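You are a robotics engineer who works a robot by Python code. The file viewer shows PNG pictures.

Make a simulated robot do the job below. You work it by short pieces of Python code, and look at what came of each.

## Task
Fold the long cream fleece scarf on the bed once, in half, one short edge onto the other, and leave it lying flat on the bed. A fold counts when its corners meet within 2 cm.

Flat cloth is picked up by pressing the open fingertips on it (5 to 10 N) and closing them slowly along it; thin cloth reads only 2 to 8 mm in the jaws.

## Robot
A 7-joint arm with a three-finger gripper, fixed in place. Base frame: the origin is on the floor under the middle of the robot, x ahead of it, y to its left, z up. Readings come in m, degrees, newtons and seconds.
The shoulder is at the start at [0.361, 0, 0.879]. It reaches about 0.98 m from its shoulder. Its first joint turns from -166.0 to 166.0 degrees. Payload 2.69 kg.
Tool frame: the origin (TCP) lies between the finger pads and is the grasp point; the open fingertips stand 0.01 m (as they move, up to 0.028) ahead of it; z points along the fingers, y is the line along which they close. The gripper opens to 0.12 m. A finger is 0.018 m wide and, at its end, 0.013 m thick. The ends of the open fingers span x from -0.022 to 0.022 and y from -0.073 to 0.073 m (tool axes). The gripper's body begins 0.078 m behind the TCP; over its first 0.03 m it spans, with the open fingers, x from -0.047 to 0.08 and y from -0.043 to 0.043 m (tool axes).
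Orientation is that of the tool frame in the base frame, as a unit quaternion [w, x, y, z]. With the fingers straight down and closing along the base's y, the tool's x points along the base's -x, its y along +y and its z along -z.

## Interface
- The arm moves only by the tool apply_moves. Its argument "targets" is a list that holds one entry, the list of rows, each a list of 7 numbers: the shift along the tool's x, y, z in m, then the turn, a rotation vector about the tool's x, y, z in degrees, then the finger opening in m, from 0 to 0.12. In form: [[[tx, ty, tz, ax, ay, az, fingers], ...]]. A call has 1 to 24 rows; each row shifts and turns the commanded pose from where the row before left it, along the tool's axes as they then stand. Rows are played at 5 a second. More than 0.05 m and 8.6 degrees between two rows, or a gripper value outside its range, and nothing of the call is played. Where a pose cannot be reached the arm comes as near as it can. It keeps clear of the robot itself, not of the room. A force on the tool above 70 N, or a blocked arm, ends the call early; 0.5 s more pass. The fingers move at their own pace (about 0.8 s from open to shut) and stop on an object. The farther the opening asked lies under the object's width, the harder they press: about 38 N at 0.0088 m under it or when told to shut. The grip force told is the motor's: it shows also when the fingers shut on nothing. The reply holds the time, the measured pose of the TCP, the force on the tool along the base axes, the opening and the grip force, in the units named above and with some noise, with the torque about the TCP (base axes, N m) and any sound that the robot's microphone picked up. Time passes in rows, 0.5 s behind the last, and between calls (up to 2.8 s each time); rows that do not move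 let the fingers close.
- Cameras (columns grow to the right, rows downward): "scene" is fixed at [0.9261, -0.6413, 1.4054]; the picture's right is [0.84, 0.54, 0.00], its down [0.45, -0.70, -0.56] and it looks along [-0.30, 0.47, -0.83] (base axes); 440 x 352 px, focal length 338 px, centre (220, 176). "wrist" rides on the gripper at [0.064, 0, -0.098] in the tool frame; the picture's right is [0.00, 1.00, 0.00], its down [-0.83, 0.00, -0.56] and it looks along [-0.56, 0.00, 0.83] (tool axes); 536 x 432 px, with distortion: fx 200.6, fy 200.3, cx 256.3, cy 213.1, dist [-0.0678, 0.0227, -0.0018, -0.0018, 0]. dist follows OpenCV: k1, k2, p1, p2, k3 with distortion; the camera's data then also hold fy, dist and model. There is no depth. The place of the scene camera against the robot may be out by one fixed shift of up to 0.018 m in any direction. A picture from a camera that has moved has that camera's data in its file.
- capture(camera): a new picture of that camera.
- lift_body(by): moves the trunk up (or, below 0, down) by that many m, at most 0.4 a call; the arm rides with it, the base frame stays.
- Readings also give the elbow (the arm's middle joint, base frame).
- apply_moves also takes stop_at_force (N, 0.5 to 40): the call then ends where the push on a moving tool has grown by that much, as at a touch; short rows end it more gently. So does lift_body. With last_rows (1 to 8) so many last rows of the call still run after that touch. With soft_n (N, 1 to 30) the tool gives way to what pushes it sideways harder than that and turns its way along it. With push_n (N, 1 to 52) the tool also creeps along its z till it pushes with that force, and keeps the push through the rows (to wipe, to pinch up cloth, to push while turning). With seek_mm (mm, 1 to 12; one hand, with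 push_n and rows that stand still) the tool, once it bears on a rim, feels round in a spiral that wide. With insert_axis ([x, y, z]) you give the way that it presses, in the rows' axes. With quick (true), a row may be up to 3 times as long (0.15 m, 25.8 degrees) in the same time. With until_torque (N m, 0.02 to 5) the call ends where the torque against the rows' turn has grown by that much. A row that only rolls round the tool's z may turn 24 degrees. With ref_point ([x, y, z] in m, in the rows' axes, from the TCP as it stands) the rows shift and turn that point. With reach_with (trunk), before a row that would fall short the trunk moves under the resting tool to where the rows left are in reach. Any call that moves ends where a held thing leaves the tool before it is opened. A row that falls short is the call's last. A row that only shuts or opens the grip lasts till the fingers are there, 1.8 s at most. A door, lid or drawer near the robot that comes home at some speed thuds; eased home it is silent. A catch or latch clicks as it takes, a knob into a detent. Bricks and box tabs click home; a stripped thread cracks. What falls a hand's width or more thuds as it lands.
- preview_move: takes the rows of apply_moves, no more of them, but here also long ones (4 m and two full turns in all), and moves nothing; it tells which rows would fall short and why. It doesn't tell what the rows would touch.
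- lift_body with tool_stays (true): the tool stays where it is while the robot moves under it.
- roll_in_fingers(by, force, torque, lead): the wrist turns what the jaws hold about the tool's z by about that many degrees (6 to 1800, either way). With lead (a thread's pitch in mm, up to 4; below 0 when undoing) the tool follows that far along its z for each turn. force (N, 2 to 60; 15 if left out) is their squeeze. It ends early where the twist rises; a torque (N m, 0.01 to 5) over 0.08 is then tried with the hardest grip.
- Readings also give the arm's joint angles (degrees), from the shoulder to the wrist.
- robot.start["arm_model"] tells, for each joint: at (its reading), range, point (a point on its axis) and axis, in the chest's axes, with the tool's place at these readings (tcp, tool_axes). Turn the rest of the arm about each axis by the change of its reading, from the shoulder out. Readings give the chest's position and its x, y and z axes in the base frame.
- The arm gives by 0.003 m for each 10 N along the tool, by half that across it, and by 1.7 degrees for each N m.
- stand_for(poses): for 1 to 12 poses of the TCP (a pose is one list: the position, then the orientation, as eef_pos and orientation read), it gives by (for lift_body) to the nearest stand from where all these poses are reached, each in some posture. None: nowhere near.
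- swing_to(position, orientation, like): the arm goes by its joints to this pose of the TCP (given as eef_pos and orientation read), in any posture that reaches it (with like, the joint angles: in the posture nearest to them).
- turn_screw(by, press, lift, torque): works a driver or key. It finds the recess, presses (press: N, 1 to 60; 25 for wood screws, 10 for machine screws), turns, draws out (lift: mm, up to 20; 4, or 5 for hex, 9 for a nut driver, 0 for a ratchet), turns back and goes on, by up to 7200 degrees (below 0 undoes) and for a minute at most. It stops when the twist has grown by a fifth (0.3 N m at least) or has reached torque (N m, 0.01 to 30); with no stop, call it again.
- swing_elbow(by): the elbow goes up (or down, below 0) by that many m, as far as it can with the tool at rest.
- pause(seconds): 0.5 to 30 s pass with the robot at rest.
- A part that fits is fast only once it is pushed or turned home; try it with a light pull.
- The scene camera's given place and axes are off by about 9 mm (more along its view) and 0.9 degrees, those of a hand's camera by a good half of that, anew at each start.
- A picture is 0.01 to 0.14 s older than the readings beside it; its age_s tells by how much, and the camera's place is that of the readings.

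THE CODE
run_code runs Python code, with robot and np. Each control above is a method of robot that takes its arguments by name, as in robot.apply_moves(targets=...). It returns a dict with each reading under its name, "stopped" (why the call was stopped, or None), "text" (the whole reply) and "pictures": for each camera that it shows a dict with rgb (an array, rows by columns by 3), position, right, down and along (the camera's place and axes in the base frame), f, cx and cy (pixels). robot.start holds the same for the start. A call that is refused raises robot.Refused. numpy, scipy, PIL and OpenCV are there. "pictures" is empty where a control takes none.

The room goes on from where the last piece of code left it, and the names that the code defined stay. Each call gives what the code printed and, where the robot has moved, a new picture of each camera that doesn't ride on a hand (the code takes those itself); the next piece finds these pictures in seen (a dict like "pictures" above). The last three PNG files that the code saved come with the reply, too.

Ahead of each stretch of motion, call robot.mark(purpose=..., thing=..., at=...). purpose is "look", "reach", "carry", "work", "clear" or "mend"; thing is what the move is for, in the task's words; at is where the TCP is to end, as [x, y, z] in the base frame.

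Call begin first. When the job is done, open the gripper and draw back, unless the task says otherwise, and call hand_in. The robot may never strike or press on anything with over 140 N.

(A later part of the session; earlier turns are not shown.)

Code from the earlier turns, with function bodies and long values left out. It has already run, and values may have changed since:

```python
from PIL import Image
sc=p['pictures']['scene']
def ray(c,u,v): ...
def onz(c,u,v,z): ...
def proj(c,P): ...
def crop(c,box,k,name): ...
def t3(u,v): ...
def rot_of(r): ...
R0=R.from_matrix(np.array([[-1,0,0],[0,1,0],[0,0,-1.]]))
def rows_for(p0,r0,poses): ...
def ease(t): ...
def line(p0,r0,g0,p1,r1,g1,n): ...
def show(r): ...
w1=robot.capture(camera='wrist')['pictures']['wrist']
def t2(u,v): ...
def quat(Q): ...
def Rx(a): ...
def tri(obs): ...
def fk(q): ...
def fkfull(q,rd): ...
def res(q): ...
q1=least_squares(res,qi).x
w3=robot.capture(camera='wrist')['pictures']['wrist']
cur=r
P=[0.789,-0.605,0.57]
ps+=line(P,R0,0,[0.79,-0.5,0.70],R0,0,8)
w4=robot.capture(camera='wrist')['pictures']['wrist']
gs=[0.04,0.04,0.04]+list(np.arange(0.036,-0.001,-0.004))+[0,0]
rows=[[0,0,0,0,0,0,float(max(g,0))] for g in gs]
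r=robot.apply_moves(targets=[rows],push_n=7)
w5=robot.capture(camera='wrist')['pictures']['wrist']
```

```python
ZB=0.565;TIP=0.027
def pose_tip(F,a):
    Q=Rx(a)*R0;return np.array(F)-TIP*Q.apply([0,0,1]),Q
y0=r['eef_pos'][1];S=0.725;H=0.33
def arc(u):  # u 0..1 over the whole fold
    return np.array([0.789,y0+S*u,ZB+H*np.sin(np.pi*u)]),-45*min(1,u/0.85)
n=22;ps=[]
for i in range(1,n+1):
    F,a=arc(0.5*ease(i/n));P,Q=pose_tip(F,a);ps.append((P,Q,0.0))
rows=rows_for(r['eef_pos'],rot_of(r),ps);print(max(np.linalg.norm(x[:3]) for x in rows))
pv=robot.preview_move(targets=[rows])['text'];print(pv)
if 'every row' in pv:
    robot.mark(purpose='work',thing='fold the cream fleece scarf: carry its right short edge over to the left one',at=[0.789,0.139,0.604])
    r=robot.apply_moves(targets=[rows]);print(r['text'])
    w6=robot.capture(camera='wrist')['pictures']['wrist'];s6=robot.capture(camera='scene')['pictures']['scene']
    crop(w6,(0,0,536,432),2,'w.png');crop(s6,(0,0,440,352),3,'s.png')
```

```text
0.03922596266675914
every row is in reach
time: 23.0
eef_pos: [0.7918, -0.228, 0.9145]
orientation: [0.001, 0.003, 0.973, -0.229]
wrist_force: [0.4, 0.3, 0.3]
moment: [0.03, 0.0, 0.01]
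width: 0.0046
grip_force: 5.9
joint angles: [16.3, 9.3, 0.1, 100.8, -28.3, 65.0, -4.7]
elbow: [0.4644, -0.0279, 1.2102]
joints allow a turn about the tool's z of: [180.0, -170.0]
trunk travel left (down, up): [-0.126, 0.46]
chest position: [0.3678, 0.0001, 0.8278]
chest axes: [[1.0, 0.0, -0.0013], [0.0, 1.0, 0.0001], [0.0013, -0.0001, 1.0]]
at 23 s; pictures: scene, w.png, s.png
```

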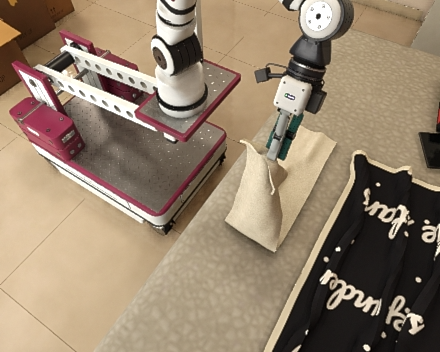

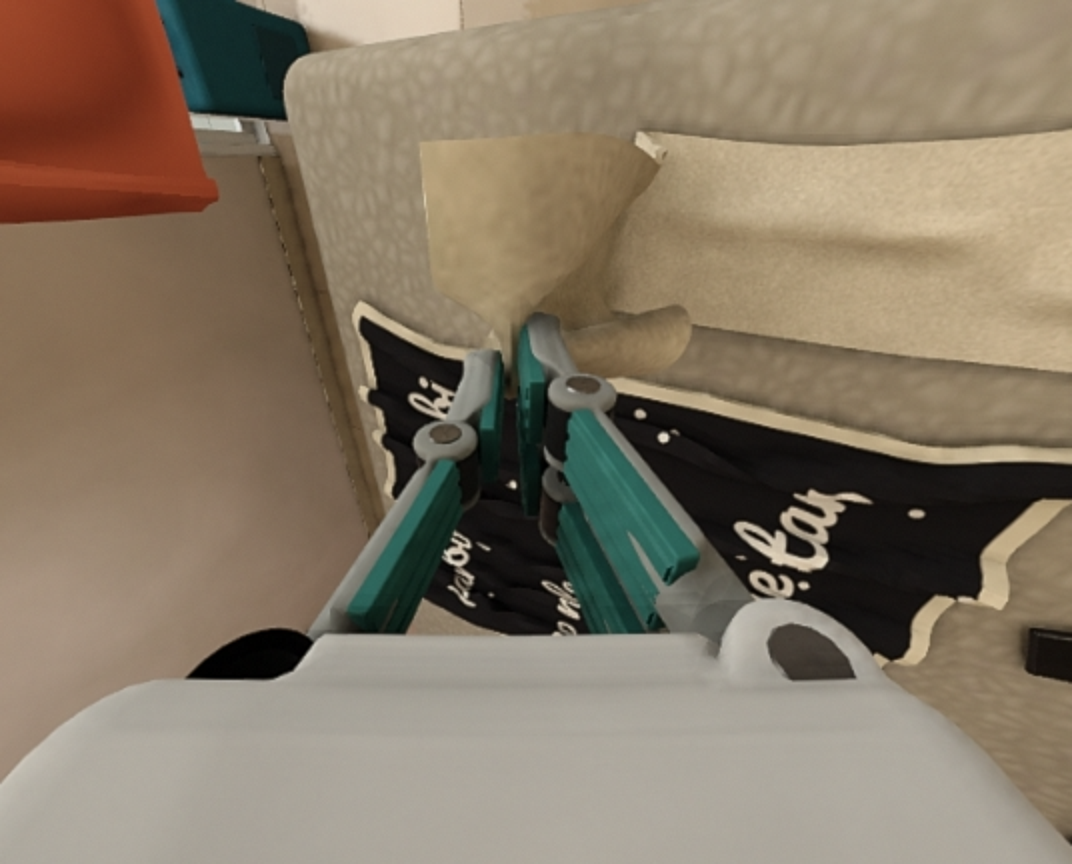

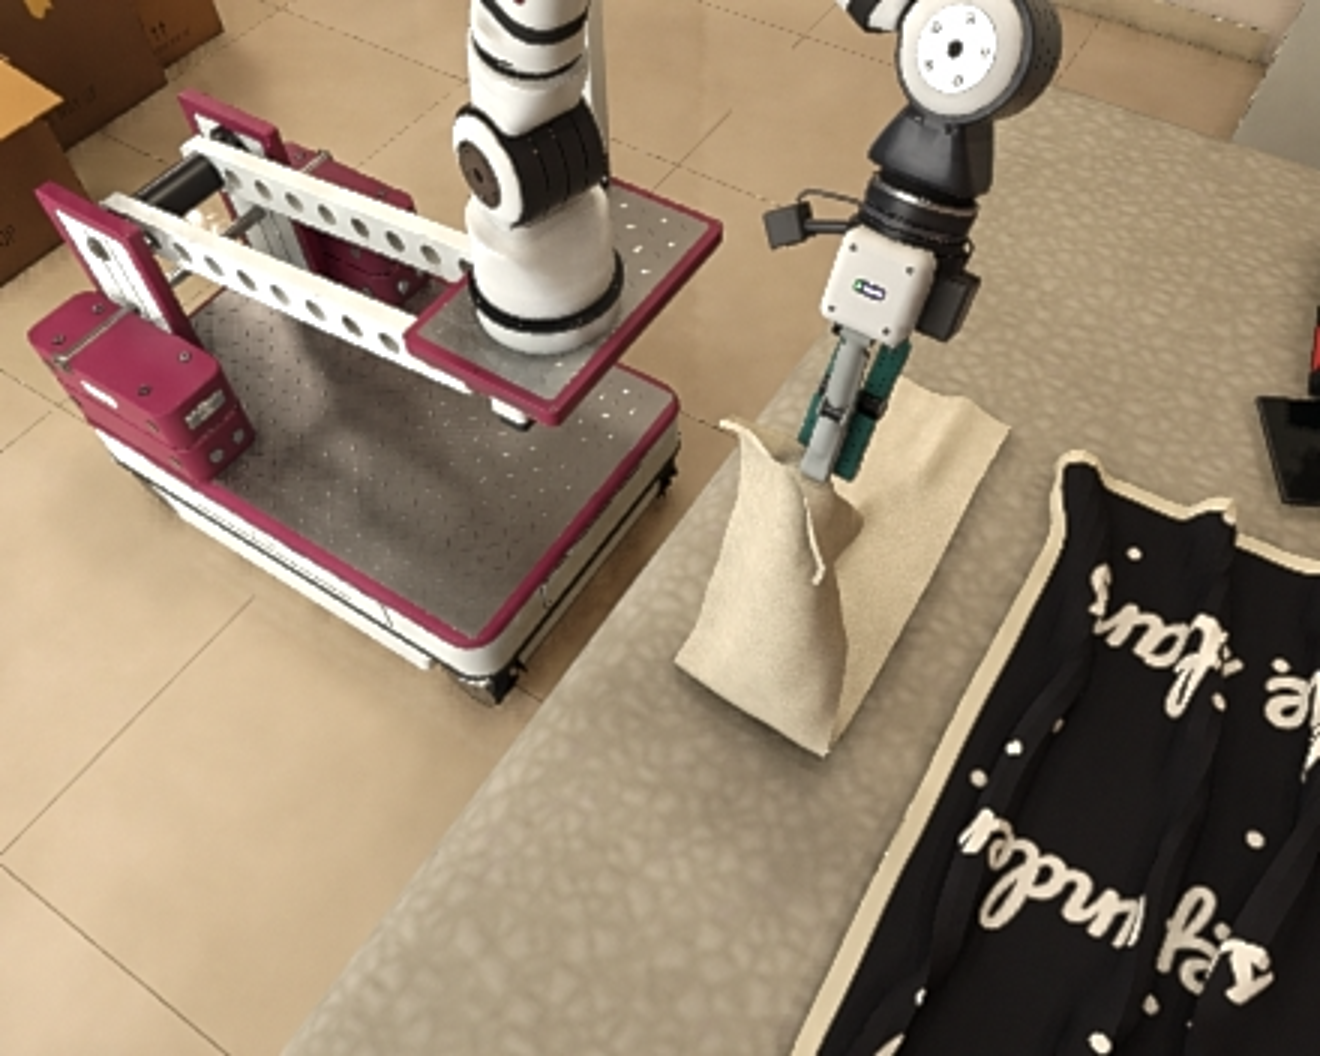

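```python
for n,uv in dict(f1=(675,662),f2=(826,756),B=(1011,429)).items(): print(n,onz(s6,*t3(*uv),0.568))
print('A0',onz(sc,*t3(885,369),ZB),'B0',onz(sc,*t3(1011,429),ZB),'C0',onz(sc,*t3(441,1022),ZB),'Cw',onz(w1,*t2(449,112),ZB),'Dw',onz(w1,*t2(474,442),ZB))
print('corner C',tri([(s6,t3(720,423)),(w6,t2(420,142))]))
for uv in [(640,131),(850,146),(1070,131),(700,324),(900,352),(1070,370)]:print(uv,onz(w6,*t2(*uv),ZB))
crop(s6,(210,110,320,260),7,'a.png');crop(w6,(190,50,370,220),6,'b.png')
```

```text
f1 [ 0.7147 -0.2844  0.568 ]
f2 [ 0.8725 -0.2907  0.568 ]
B [0.8713 0.1398 0.568 ]
A0 [0.7203 0.149  0.565 ] B0 [0.8711 0.1426 0.565 ] C0 [ 0.724  -0.6317  0.565 ] Cw [ 0.711  -0.6316  0.565 ] Dw [ 0.8611 -0.6296  0.565 ]
corner C [ 0.727  -0.2637  0.897 ]
(640, 131) [ 0.7003 -0.2767  0.565 ]
(850, 146) [ 0.7116 -0.1154  0.565 ]
(1070, 131) [ 0.7107 -0.0057  0.565 ]
(700, 324) [ 0.864  -0.1897  0.565 ]
(900, 352) [ 0.8611 -0.02    0.565 ]
(1070, 370) [0.8581 0.082  0.565 ]
at 23 s; pictures: a.png, b.png
```

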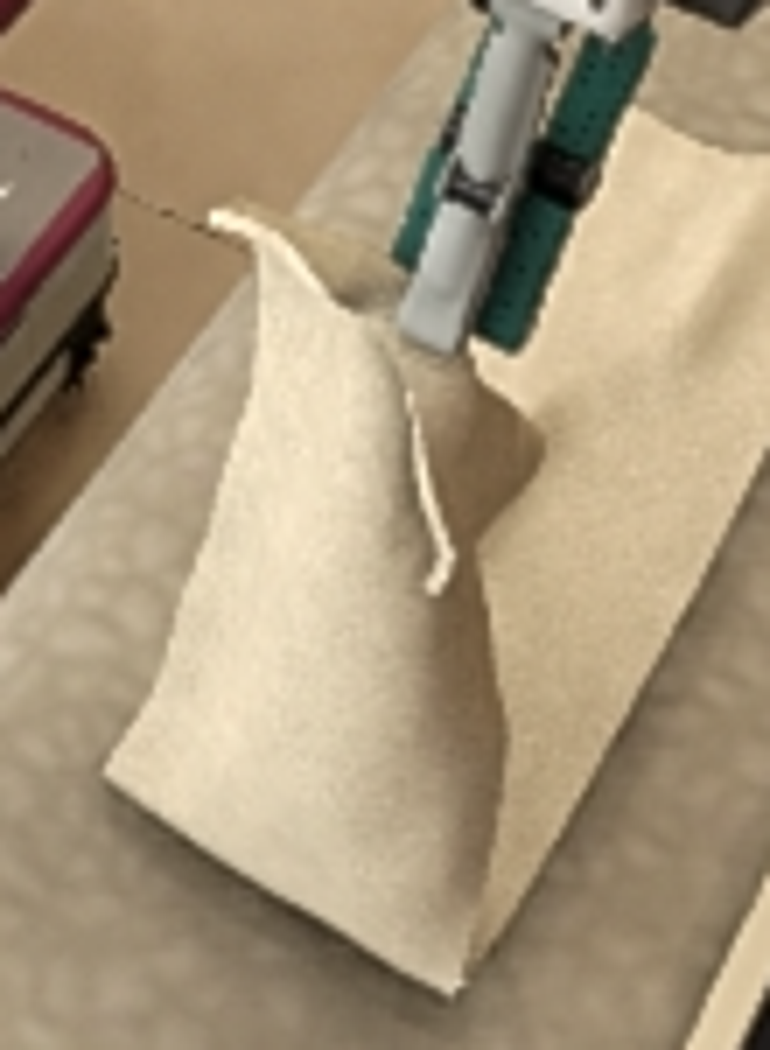

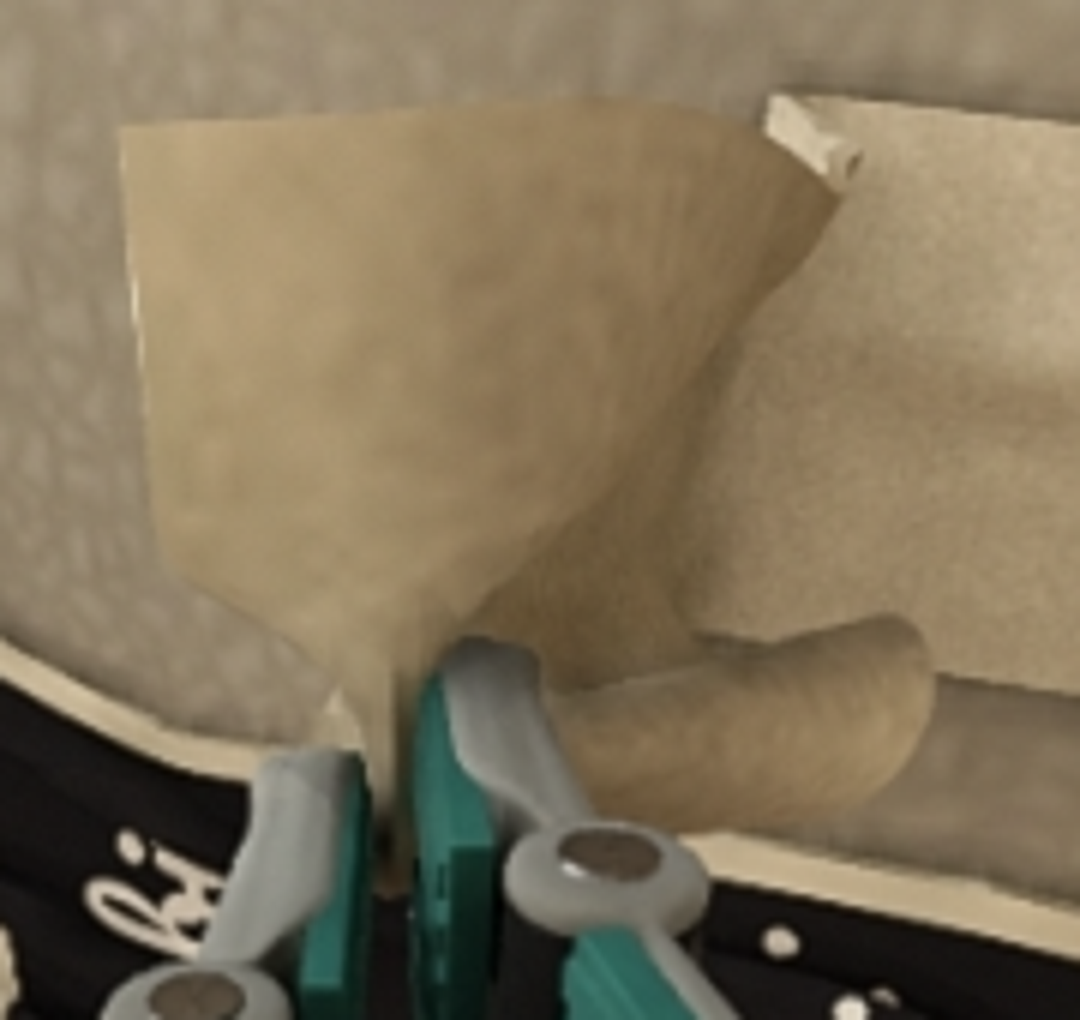

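```python
from scipy.interpolate import CubicSpline
def tip_of(r):return np.array(r['eef_pos'])+TIP*rot_of(r).apply([0,0,1])
def tilt_of(r):
    z=rot_of(r).apply([0,0,1]);return np.degrees(np.arctan2(z[1],-z[2]))
def spline_poses(W,n):
    W=np.array(W,float);d=np.r_[0,np.cumsum(np.linalg.norm(np.diff(W[:,:3],axis=0),axis=1))];cs=CubicSpline(d/d[-1],W,bc_type='natural')
    out=[]
    for i in range(1,n+1):
        v=cs(ease(i/n));P,Q=pose_tip(v[:3],v[3]);out.append((P,Q,float(np.clip(v[4],0,.12))))
    return out
F=tip_of(r);a=tilt_of(r);print(F,a)
W=[[*F,a,0],[0.789,-0.16,ZB+0.318,-37,0],[0.788,-0.07,ZB+0.25,-50,0],[0.787,0.01,ZB+0.165,-60,0]]
ps=spline_poses(W,16)
rows=rows_for(r['eef_pos'],rot_of(r),ps);print(max(np.linalg.norm(x[:3]) for x in rows))
pv=robot.preview_move(targets=[rows+rows_for(ps[-1][0],ps[-1][1],[(*pose_tip([0.787,0.13,ZB+0.04],-68),0)])])['text'];print(pv)
if 'every row' in pv:
    r=robot.apply_moves(targets=[rows]);print(r['text'])
    w7=robot.capture(camera='wrist')['pictures']['wrist'];s7=robot.capture(camera='scene')['pictures']['scene']
    crop(w7,(0,0,536,432),2,'w.png');crop(s7,(210,60,390,270),5,'s.png')
```

```text
[ 0.7918 -0.24    0.8903] -26.487707389124036
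0.0328505809730906
every row is in reach
time: 26.9
eef_pos: [0.7859, 0.0318, 0.7421]
orientation: [0.001, -0.001, 0.864, -0.503]
wrist_force: [-0.4, -0.8, 0.0]
moment: [0.04, 0.01, 0.01]
width: 0.0046
grip_force: 4.7
joint angles: [-19.9, 35.2, 12.4, 111.8, -54.3, 84.6, 64.6]
elbow: [0.6037, 0.0962, 1.1279]
joints allow a turn about the tool's z of: [210.0, -250.0]
trunk travel left (down, up): [-0.126, 0.46]
chest position: [0.367, -0.0004, 0.8269]
chest axes: [[1.0, 0.0, -0.0014], [0.0, 1.0, -0.0006], [0.0014, 0.0006, 1.0]]
at 27 s; pictures: scene, w.png, s.png
```

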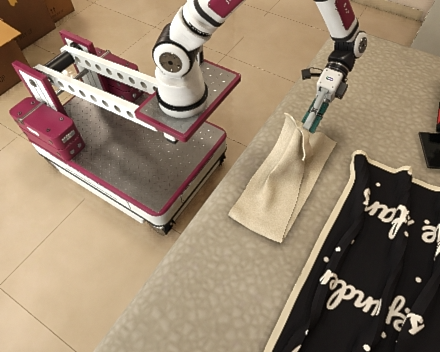

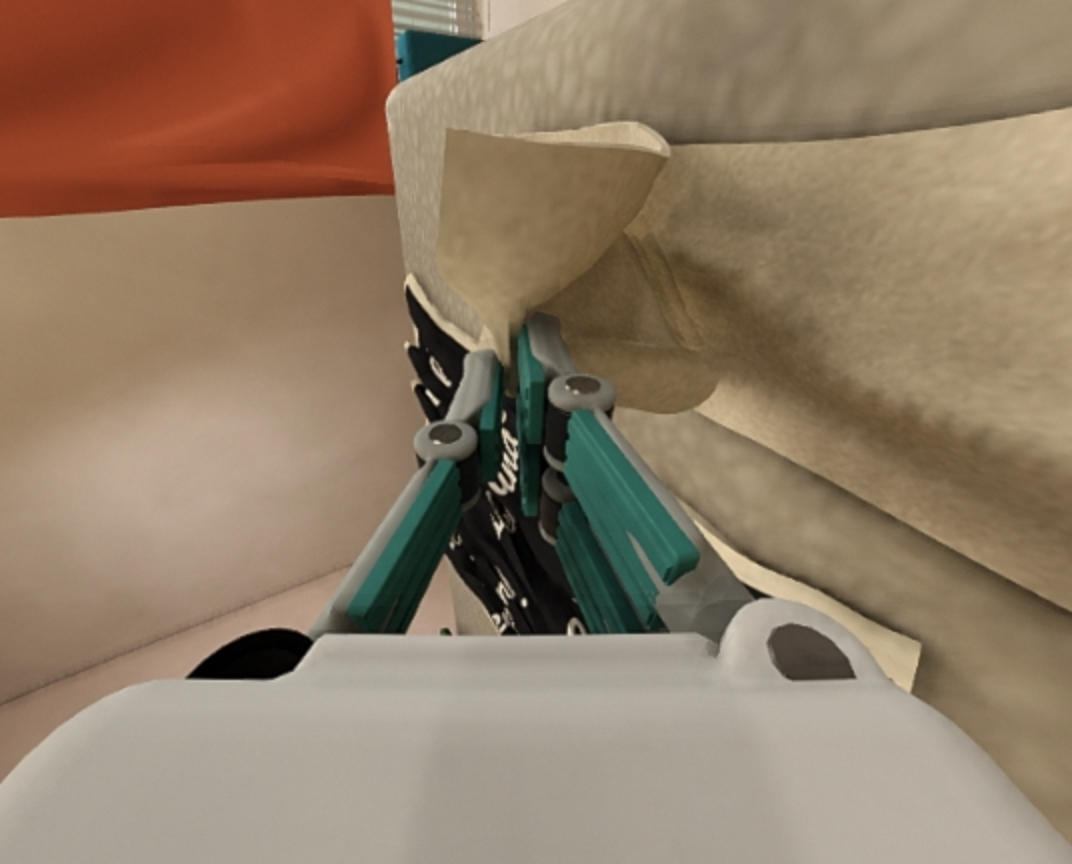

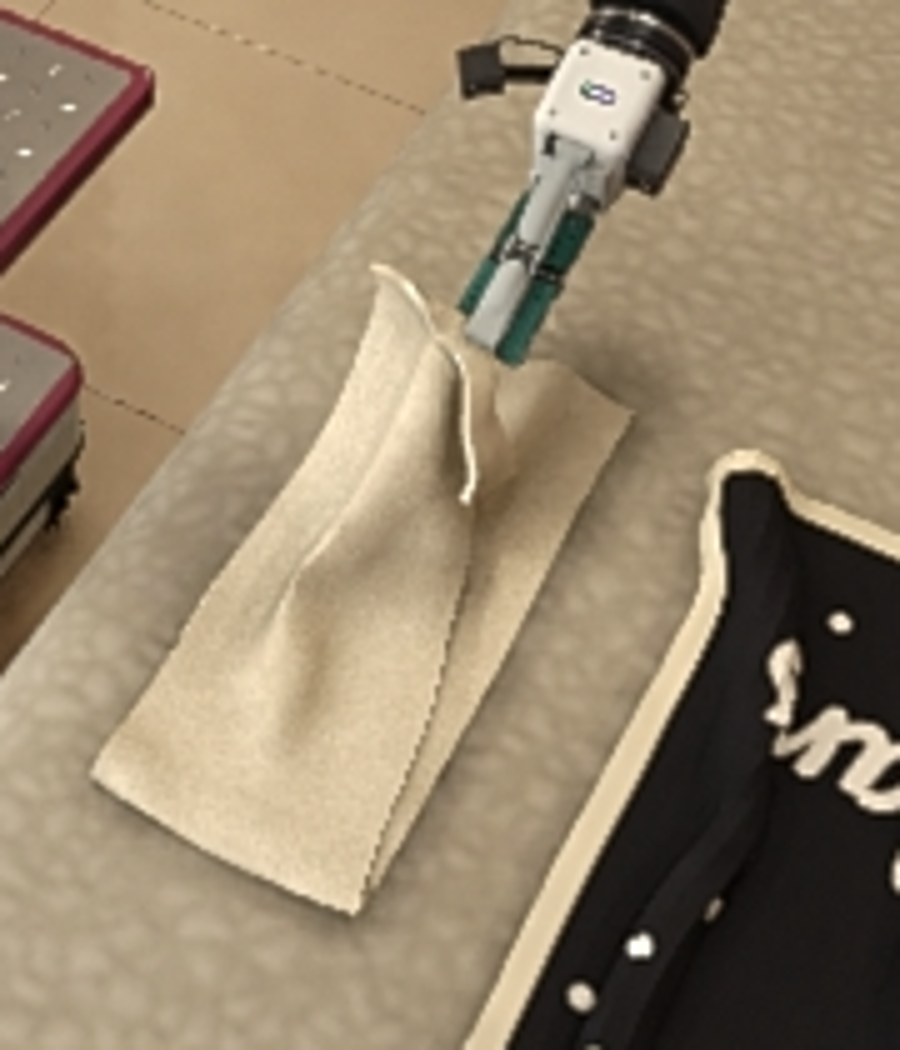

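```python
def tc(box,k,u,v):return box[0]+(u+.5)/k-.5,box[1]+(v+.5)/k-.5
bx=(210,60)
for n,uv in dict(f1=(90,775),f2=(357,915),B=(635,413)).items(): print(n,onz(s7,*tc(bx,5,*uv),0.568 if n!='B' else ZB))
print('corner C',tri([(s7,tc(bx,5,372,267)),(w7,t2(446,129))]))
print('tip',tip_of(r),proj(s7,tip_of(r)),tc(bx,5,480,342))
for uv in [(680,144),(850,141),(1070,108),(720,420),(900,517),(1070,610)]:print(uv,onz(w7,*t2(*uv),ZB))
for t in (1.0,0.97,0.94,0.91):
    print(t,onz(s7,*tc(bx,5,463,502),0.565+0.2*t-0.04))
crop(s7,(265,100,345,185),12,'a.png');crop(w7,(190,50,390,230),5,'b.png')
```

```text
f1 [ 0.7123 -0.2652  0.568 ]
f2 [ 0.8743 -0.2599  0.568 ]
B [0.8702 0.1443 0.565 ]
corner C [ 0.7188 -0.0003  0.7424]
tip [0.786  0.0083 0.7288] [305.4642 123.3323] (305.6, 128.0)
(680, 144) [ 0.7098 -0.0792  0.565 ]
(850, 141) [0.7104 0.0125 0.565 ]
(1070, 108) [0.707  0.0682 0.565 ]
(720, 420) [ 0.8614 -0.0033  0.565 ]
(900, 517) [0.8595 0.0994 0.565 ]
(1070, 610) [0.8609 0.1518 0.565 ]
1.0 [ 0.8297 -0.1057  0.725 ]
0.97 [ 0.8288 -0.101   0.719 ]
0.94 [ 0.828  -0.0963  0.713 ]
0.91 [ 0.8271 -0.0916  0.707 ]
at 27 s; pictures: a.png, b.png
```

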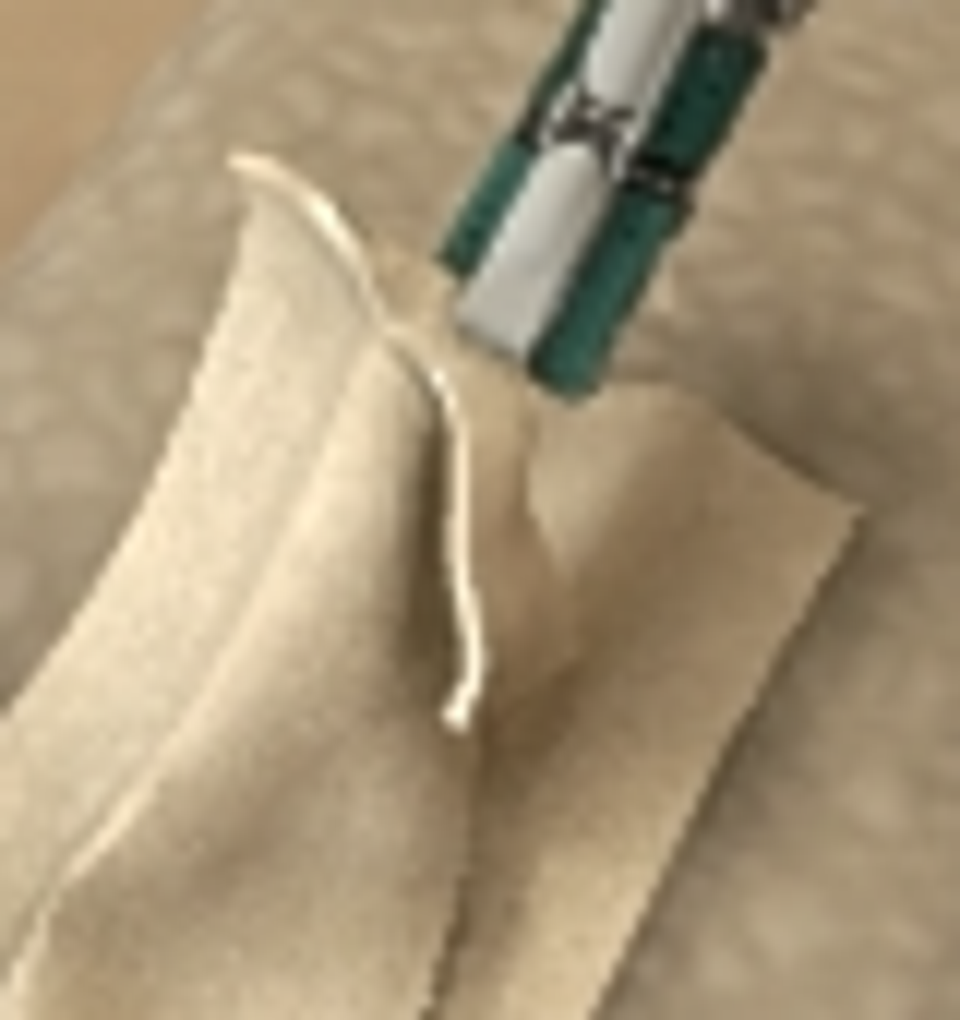

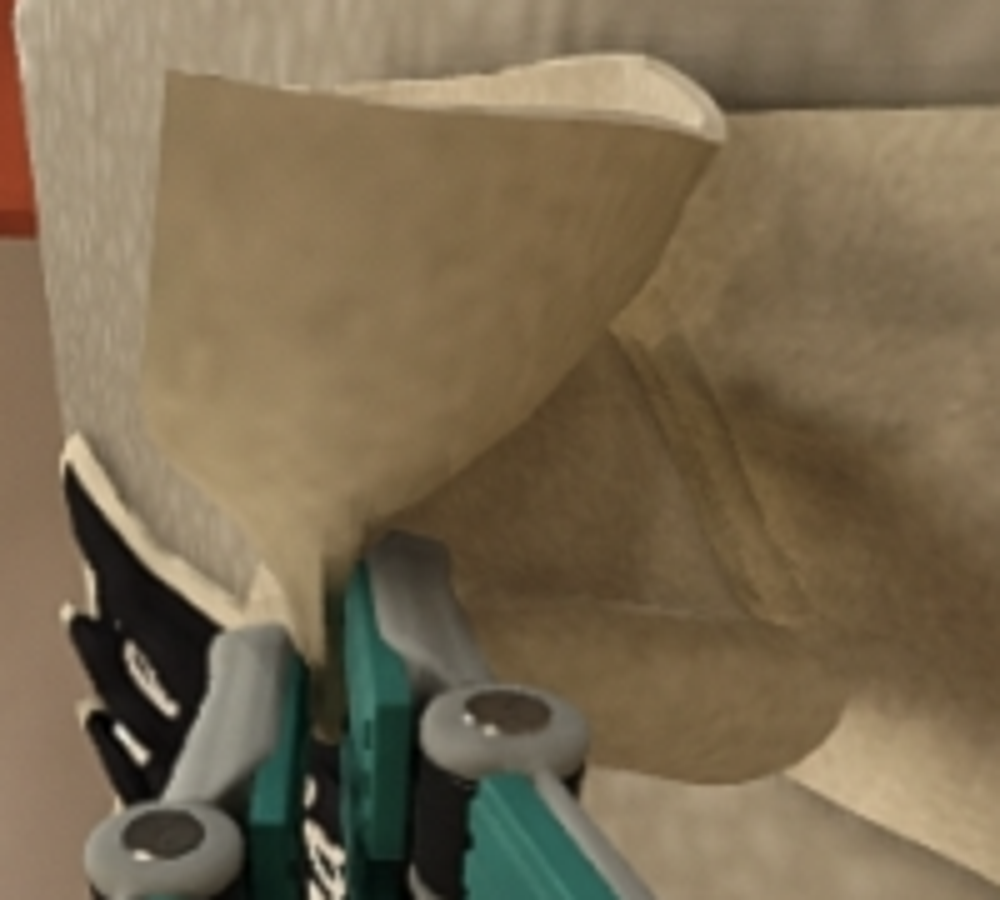

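```python
F=tip_of(r);a=tilt_of(r)
W=[[*F,a,0],[0.786,0.075,ZB+0.105,-65,0],[0.786,0.125,ZB+0.055,-68,0]]
ps=spline_poses(W,12)
rows=rows_for(r['eef_pos'],rot_of(r),ps)
pv=robot.preview_move(targets=[rows])['text'];print(pv)
if 'every row' in pv:
    r=robot.apply_moves(targets=[rows]);print(r['text'])
    w8=robot.capture(camera='wrist')['pictures']['wrist'];s8=robot.capture(camera='scene')['pictures']['scene']
    crop(w8,(0,0,536,432),2,'w.png');crop(s8,(210,60,390,270),5,'s.png');crop(s8,(270,100,350,185),12,'a.png')
```

```text
every row is in reach
time: 29.7
eef_pos: [0.7859, 0.1518, 0.6297]
orientation: [-0.003, 0.0, 0.831, -0.556]
wrist_force: [0.5, -0.6, 0.2]
moment: [0.01, 0.01, 0.02]
width: 0.0046
grip_force: 5.2
joint angles: [-32.6, 58.5, 12.6, 92.6, -50.7, 94.4, 73.7]
elbow: [0.6631, 0.1968, 1.0003]
joints allow a turn about the tool's z of: [180.0, -250.0]
trunk travel left (down, up): [-0.126, 0.46]
chest position: [0.367, -0.0002, 0.8271]
chest axes: [[1.0, 0.0, -0.0014], [0.0, 1.0, -0.0009], [0.0014, 0.0009, 1.0]]
at 30 s; pictures: scene, w.png, s.png, a.png
```

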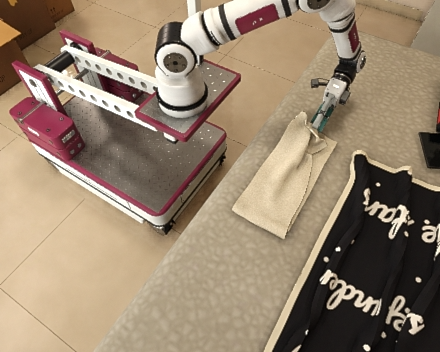

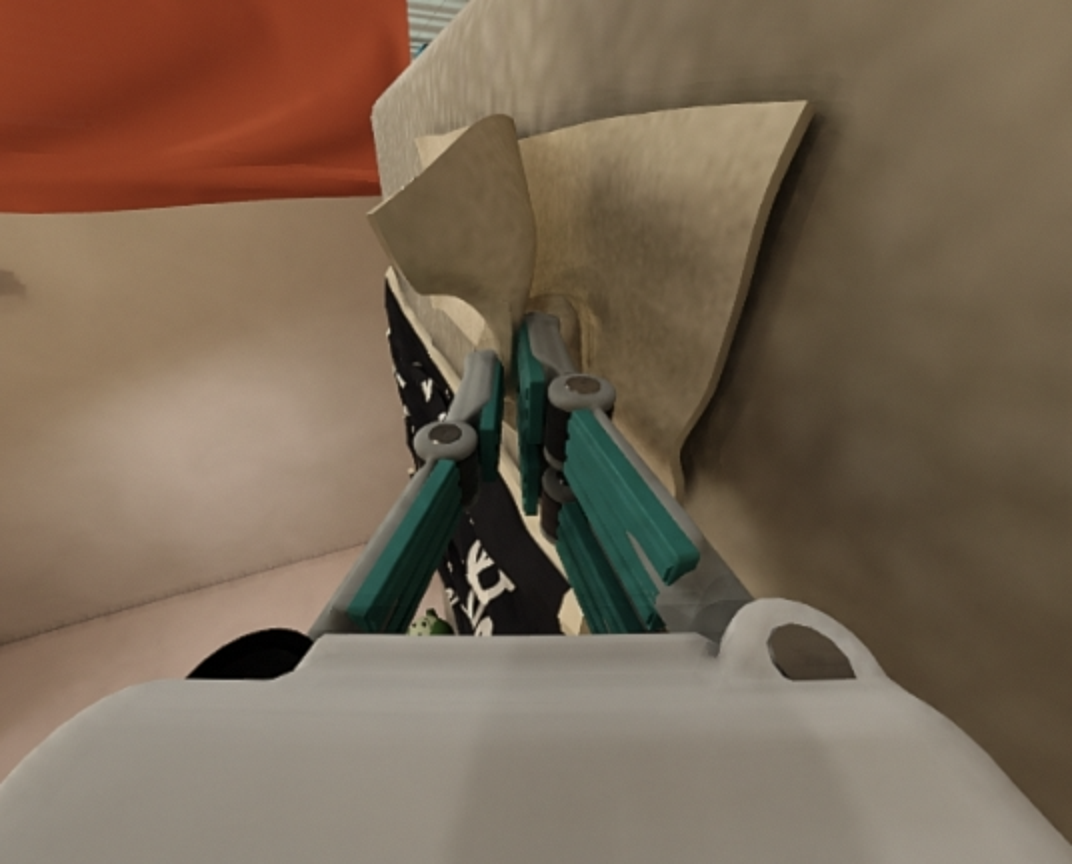

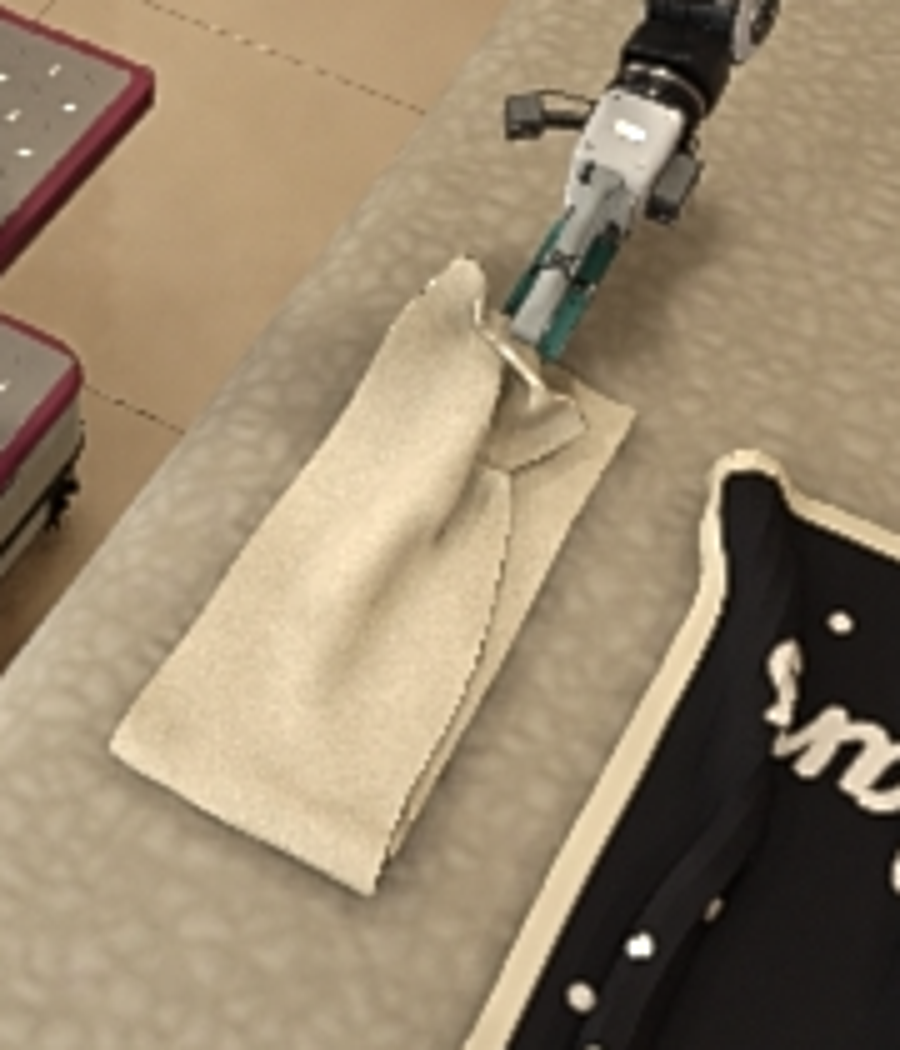

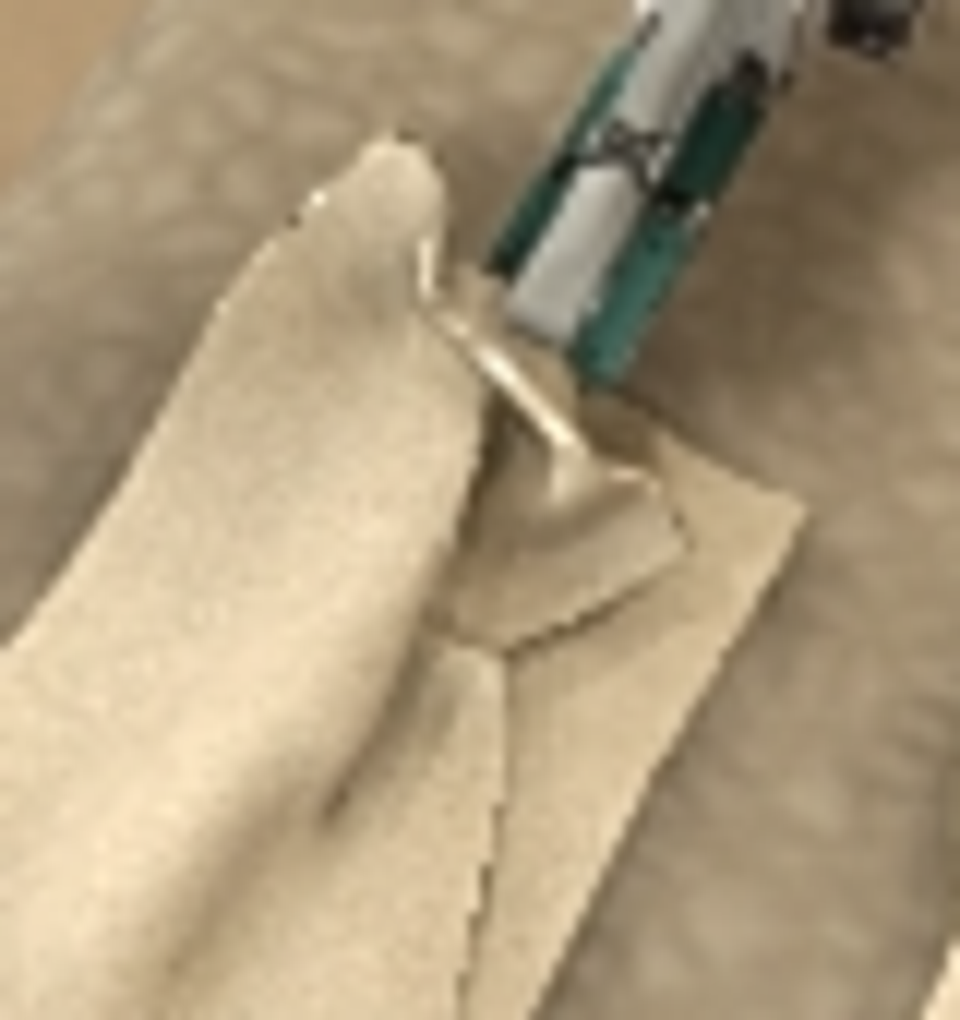

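```python
for n,uv in dict(f1=(110,748),f2=(373,895),B=(635,413)).items(): print(n,onz(s8,*tc(bx,5,*uv),0.568 if n!='B' else ZB))
print('tip',tip_of(r))
for uv in [(805,100),(760,215),(735,310),(710,390),(680,450),(680,495),(660,110),(530,137)]:print(uv,onz(w8,*t2(*uv),ZB+0.001))
print('A tri',tri([(w8,t2(805,100)),(sc,t3(885,369))]))
def avg(cam,n=8):
    cs=[robot.capture(camera=cam)['pictures'][cam] for _ in range(n)]
    c=dict(cs[-1]);c['rgb']=np.mean([x['rgb'].astype(float) for x in cs],axis=0).astype(np.uint8);return c
def ecrop(c,box,k,name):
    im=c['rgb'][box[1]:box[3],box[0]:box[2]].astype(float);lo,hi=np.percentile(im,0.5),np.percentile(im,99.8)
    im=np.clip((im-lo)/(hi-lo)*255,0,255).astype(np.uint8)
    Image.fromarray(im).resize((im.shape[1]*k,im.shape[0]*k),Image.LANCZOS).save(name)
s8=avg('scene');w8=avg('wrist')
ecrop(s8,(280,105,345,175),14,'a.png');ecrop(w8,(170,40,420,260),4,'b.png')
```

```text
f1 [ 0.7129 -0.2448  0.568 ]
f2 [ 0.8764 -0.2453  0.568 ]
B [0.8702 0.1443 0.565 ]
tip [0.7858 0.1268 0.6194]
(805, 100) [0.7096 0.1643 0.566 ]
(760, 215) [0.7328 0.1615 0.566 ]
(735, 310) [0.7575 0.1623 0.566 ]
(710, 390) [0.7837 0.162  0.566 ]
(680, 450) [0.8112 0.1572 0.566 ]
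(680, 495) [0.8285 0.1633 0.566 ]
(660, 110) [0.7074 0.1153 0.566 ]
(530, 137) [0.7102 0.0172 0.566 ]
A tri [0.7132 0.1578 0.5562]
at 30 s; pictures: a.png, b.png
```

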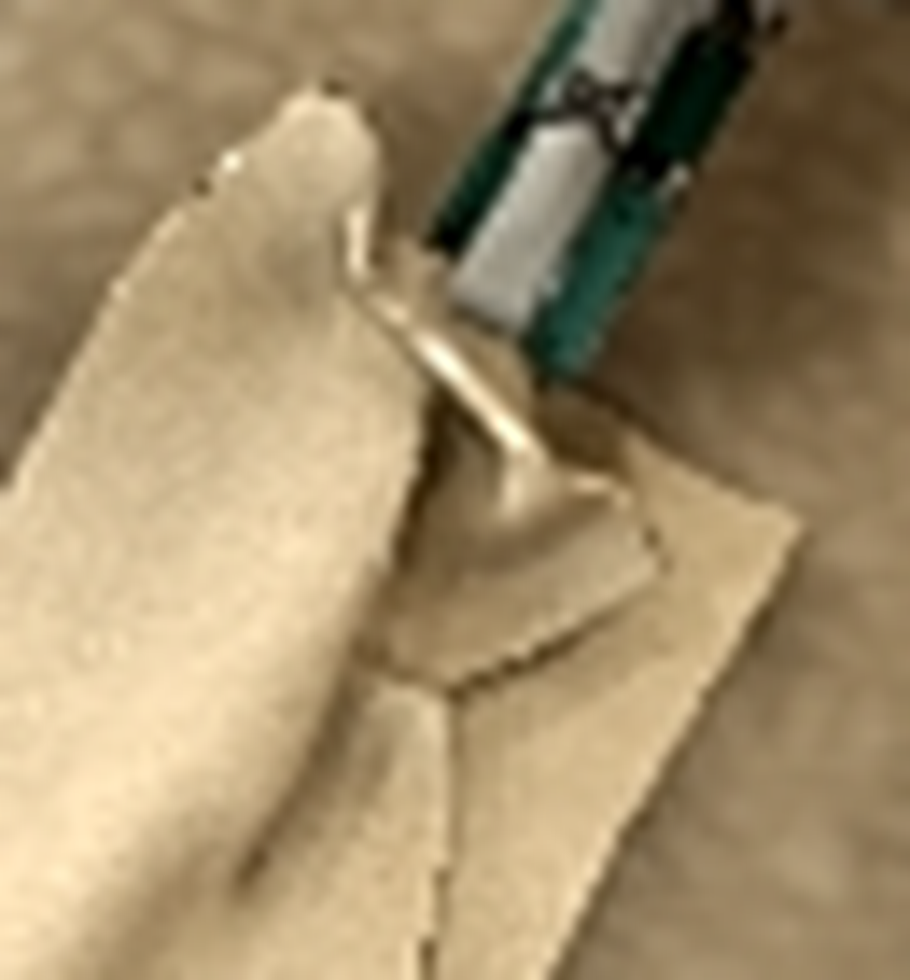

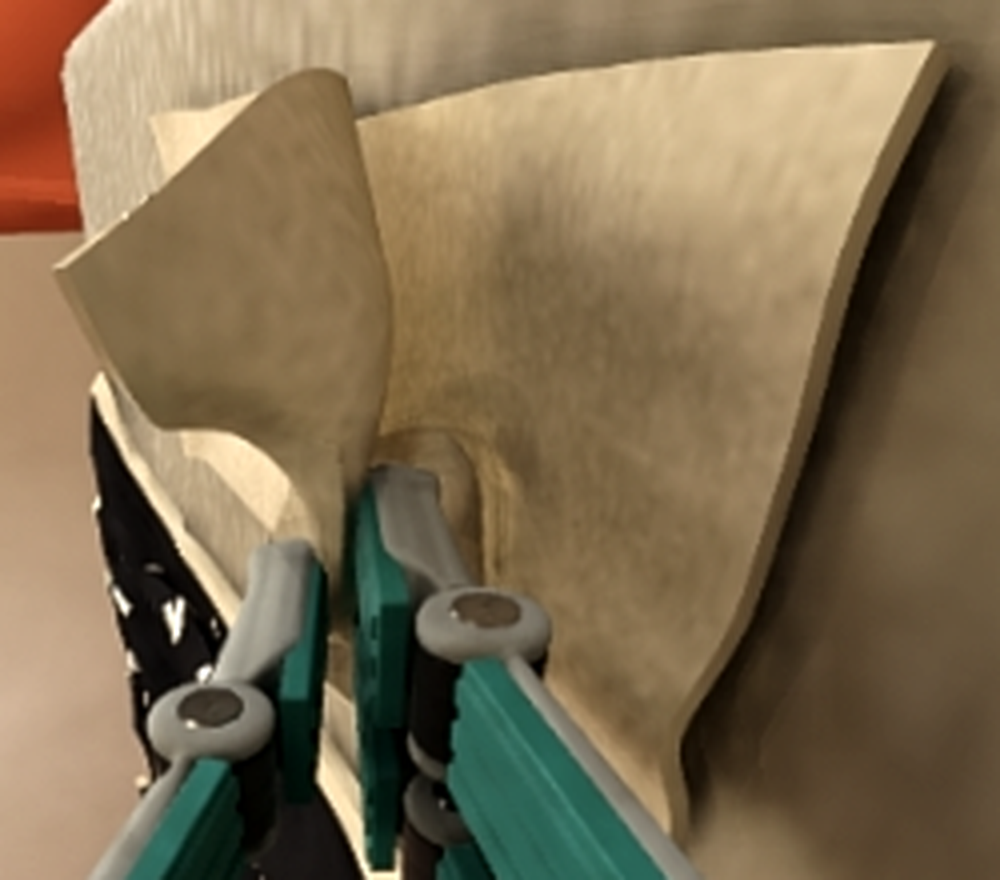

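```python
F=tip_of(r);a=tilt_of(r)
F1=np.array([0.789,0.138,ZB+0.042])
ps=[]
for i in range(1,6):
    t=ease(i/5);ps.append((*pose_tip(F+(F1-F)*t,a+(-70-a)*t),0.0))
rows=rows_for(r['eef_pos'],rot_of(r),ps)
robot.mark(purpose='work',thing='lay the held short edge of the scarf onto its other short edge',at=[float(x) for x in ps[-1][0]])
r=robot.apply_moves(targets=[rows]);show(r)
s9=avg('scene',4);w9=avg('wrist',4)
ecrop(s9,(280,105,345,175),14,'a.png');ecrop(w9,(170,40,420,260),4,'b.png');crop(s9,(210,60,390,270),5,'s.png')
for n,uv in dict(f1=(110,748),f2=(373,895),B=(635,413)).items(): pass
```

```text
{'time': 31.0, 'eef_pos': [0.7893, 0.1631, 0.6169], 'orientation': [0.002, -0.002, 0.818, -0.575], 'wrist_force': [-0.1, -0.2, 0.9], 'moment': [0.0, -0.03, -0.01], 'width': 0.0046, 'grip_force': 5.2, 'stopped': None, 'joint angles': [-34.6, 62.2, 11.6, 88.8, -51.0, 96.7, 73.9]}
at 31 s; pictures: scene, a.png, b.png, s.png
```

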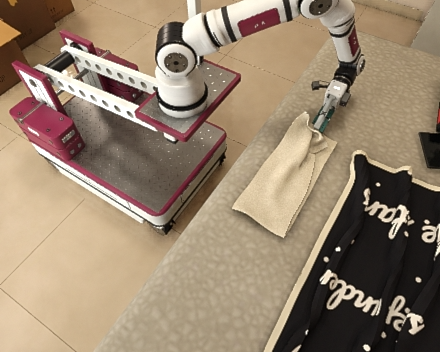

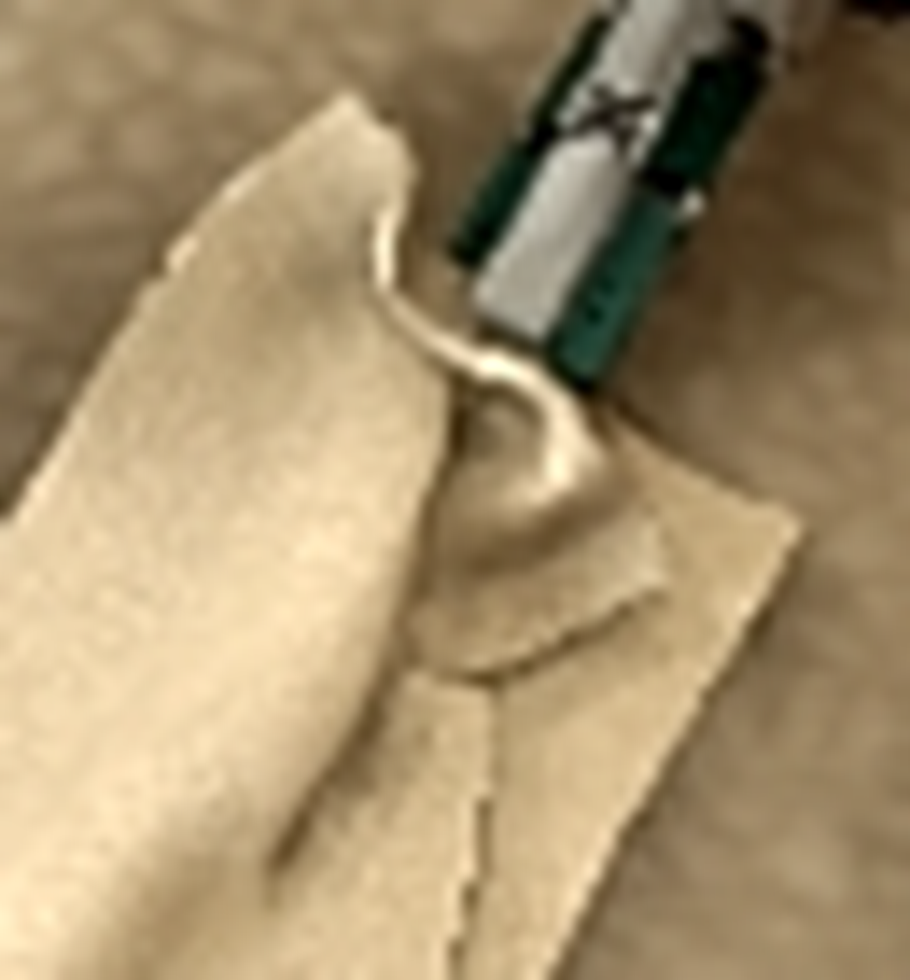

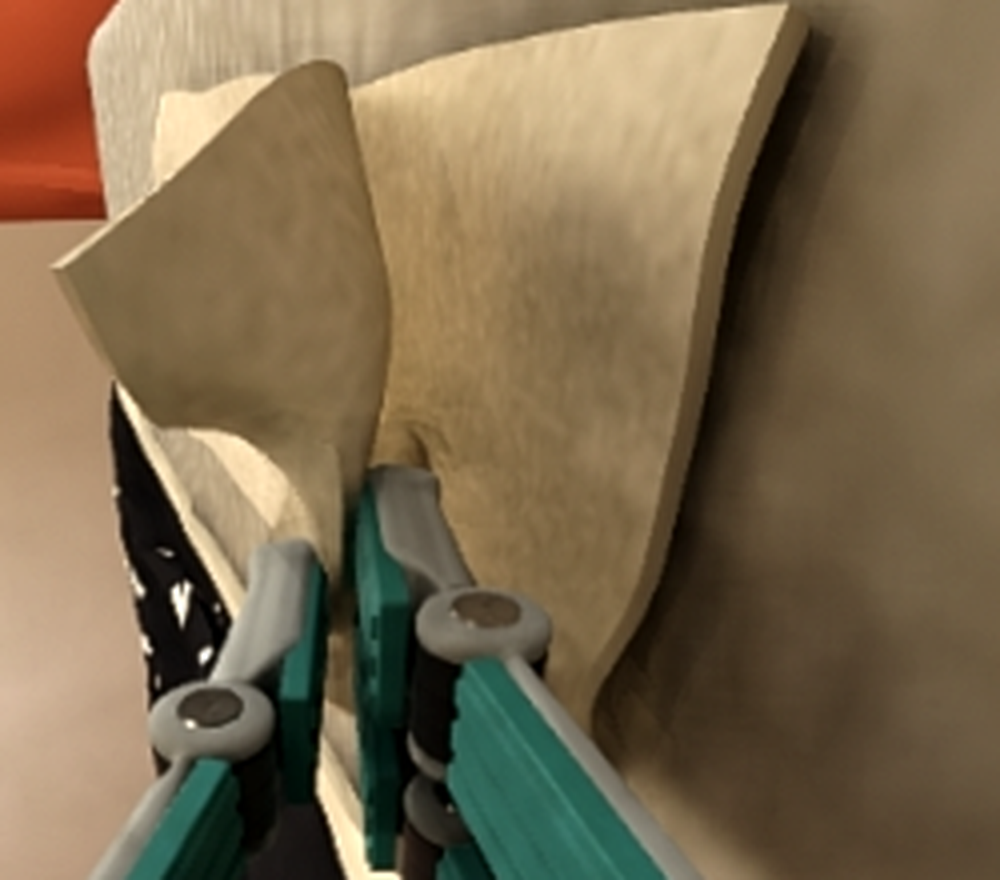

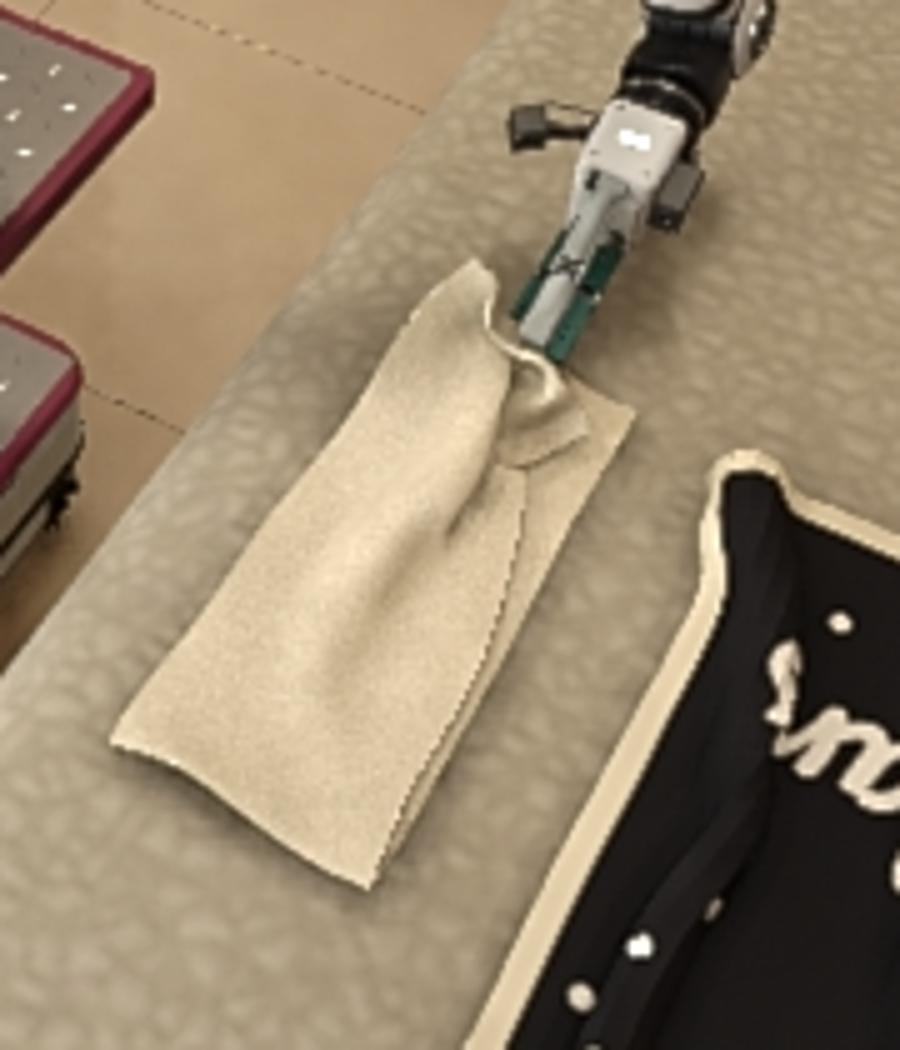

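```python
F=tip_of(r);a=tilt_of(r);up=-rot_of(r).apply([0,1,0]);print(up)
ps=[]
for g in (0.010,0.018,0.028,0.040):
    ps.append((*pose_tip(F+up*(g-0.005)/2*0.8,a),g))
F2=F+up*0.014
F3=np.array([0.789,0.215,ZB+0.085])
for i in range(1,8):
    t=ease(i/7);P=F2+(F3-F2)*np.array([t,t,t**1.5]);ps.append((*pose_tip(P,a+(-52-a)*t**1.5),0.04+0.02*t))
rows=rows_for(r['eef_pos'],rot_of(r),ps)
print(robot.preview_move(targets=[rows])['text'])
robot.mark(purpose='clear',thing='cream fleece scarf',at=[float(x) for x in ps[-1][0]])
r=robot.apply_moves(targets=[rows]);show(r)
s10=avg('scene',6);w10=avg('wrist',4)
ecrop(s10,(280,105,345,175),14,'a.png');crop(w10,(0,0,536,432),2,'w.png');crop(s10,(210,60,390,270),5,'s.png')
```

```text
[ 0.001  -0.3386  0.9409]
every row is in reach
{'time': 34.5, 'eef_pos': [0.7905, 0.2354, 0.6667], 'orientation': [-0.004, 0.003, 0.898, -0.439], 'wrist_force': [0.4, -0.2, 0.4], 'moment': [-0.01, 0.01, 0.0], 'width': 0.0592, 'grip_force': 0.2, 'stopped': None, 'joint angles': [-32.6, 53.2, 19.2, 85.4, -44.6, 93.0, 69.6]}
at 35 s; pictures: scene, a.png, w.png, s.png
```

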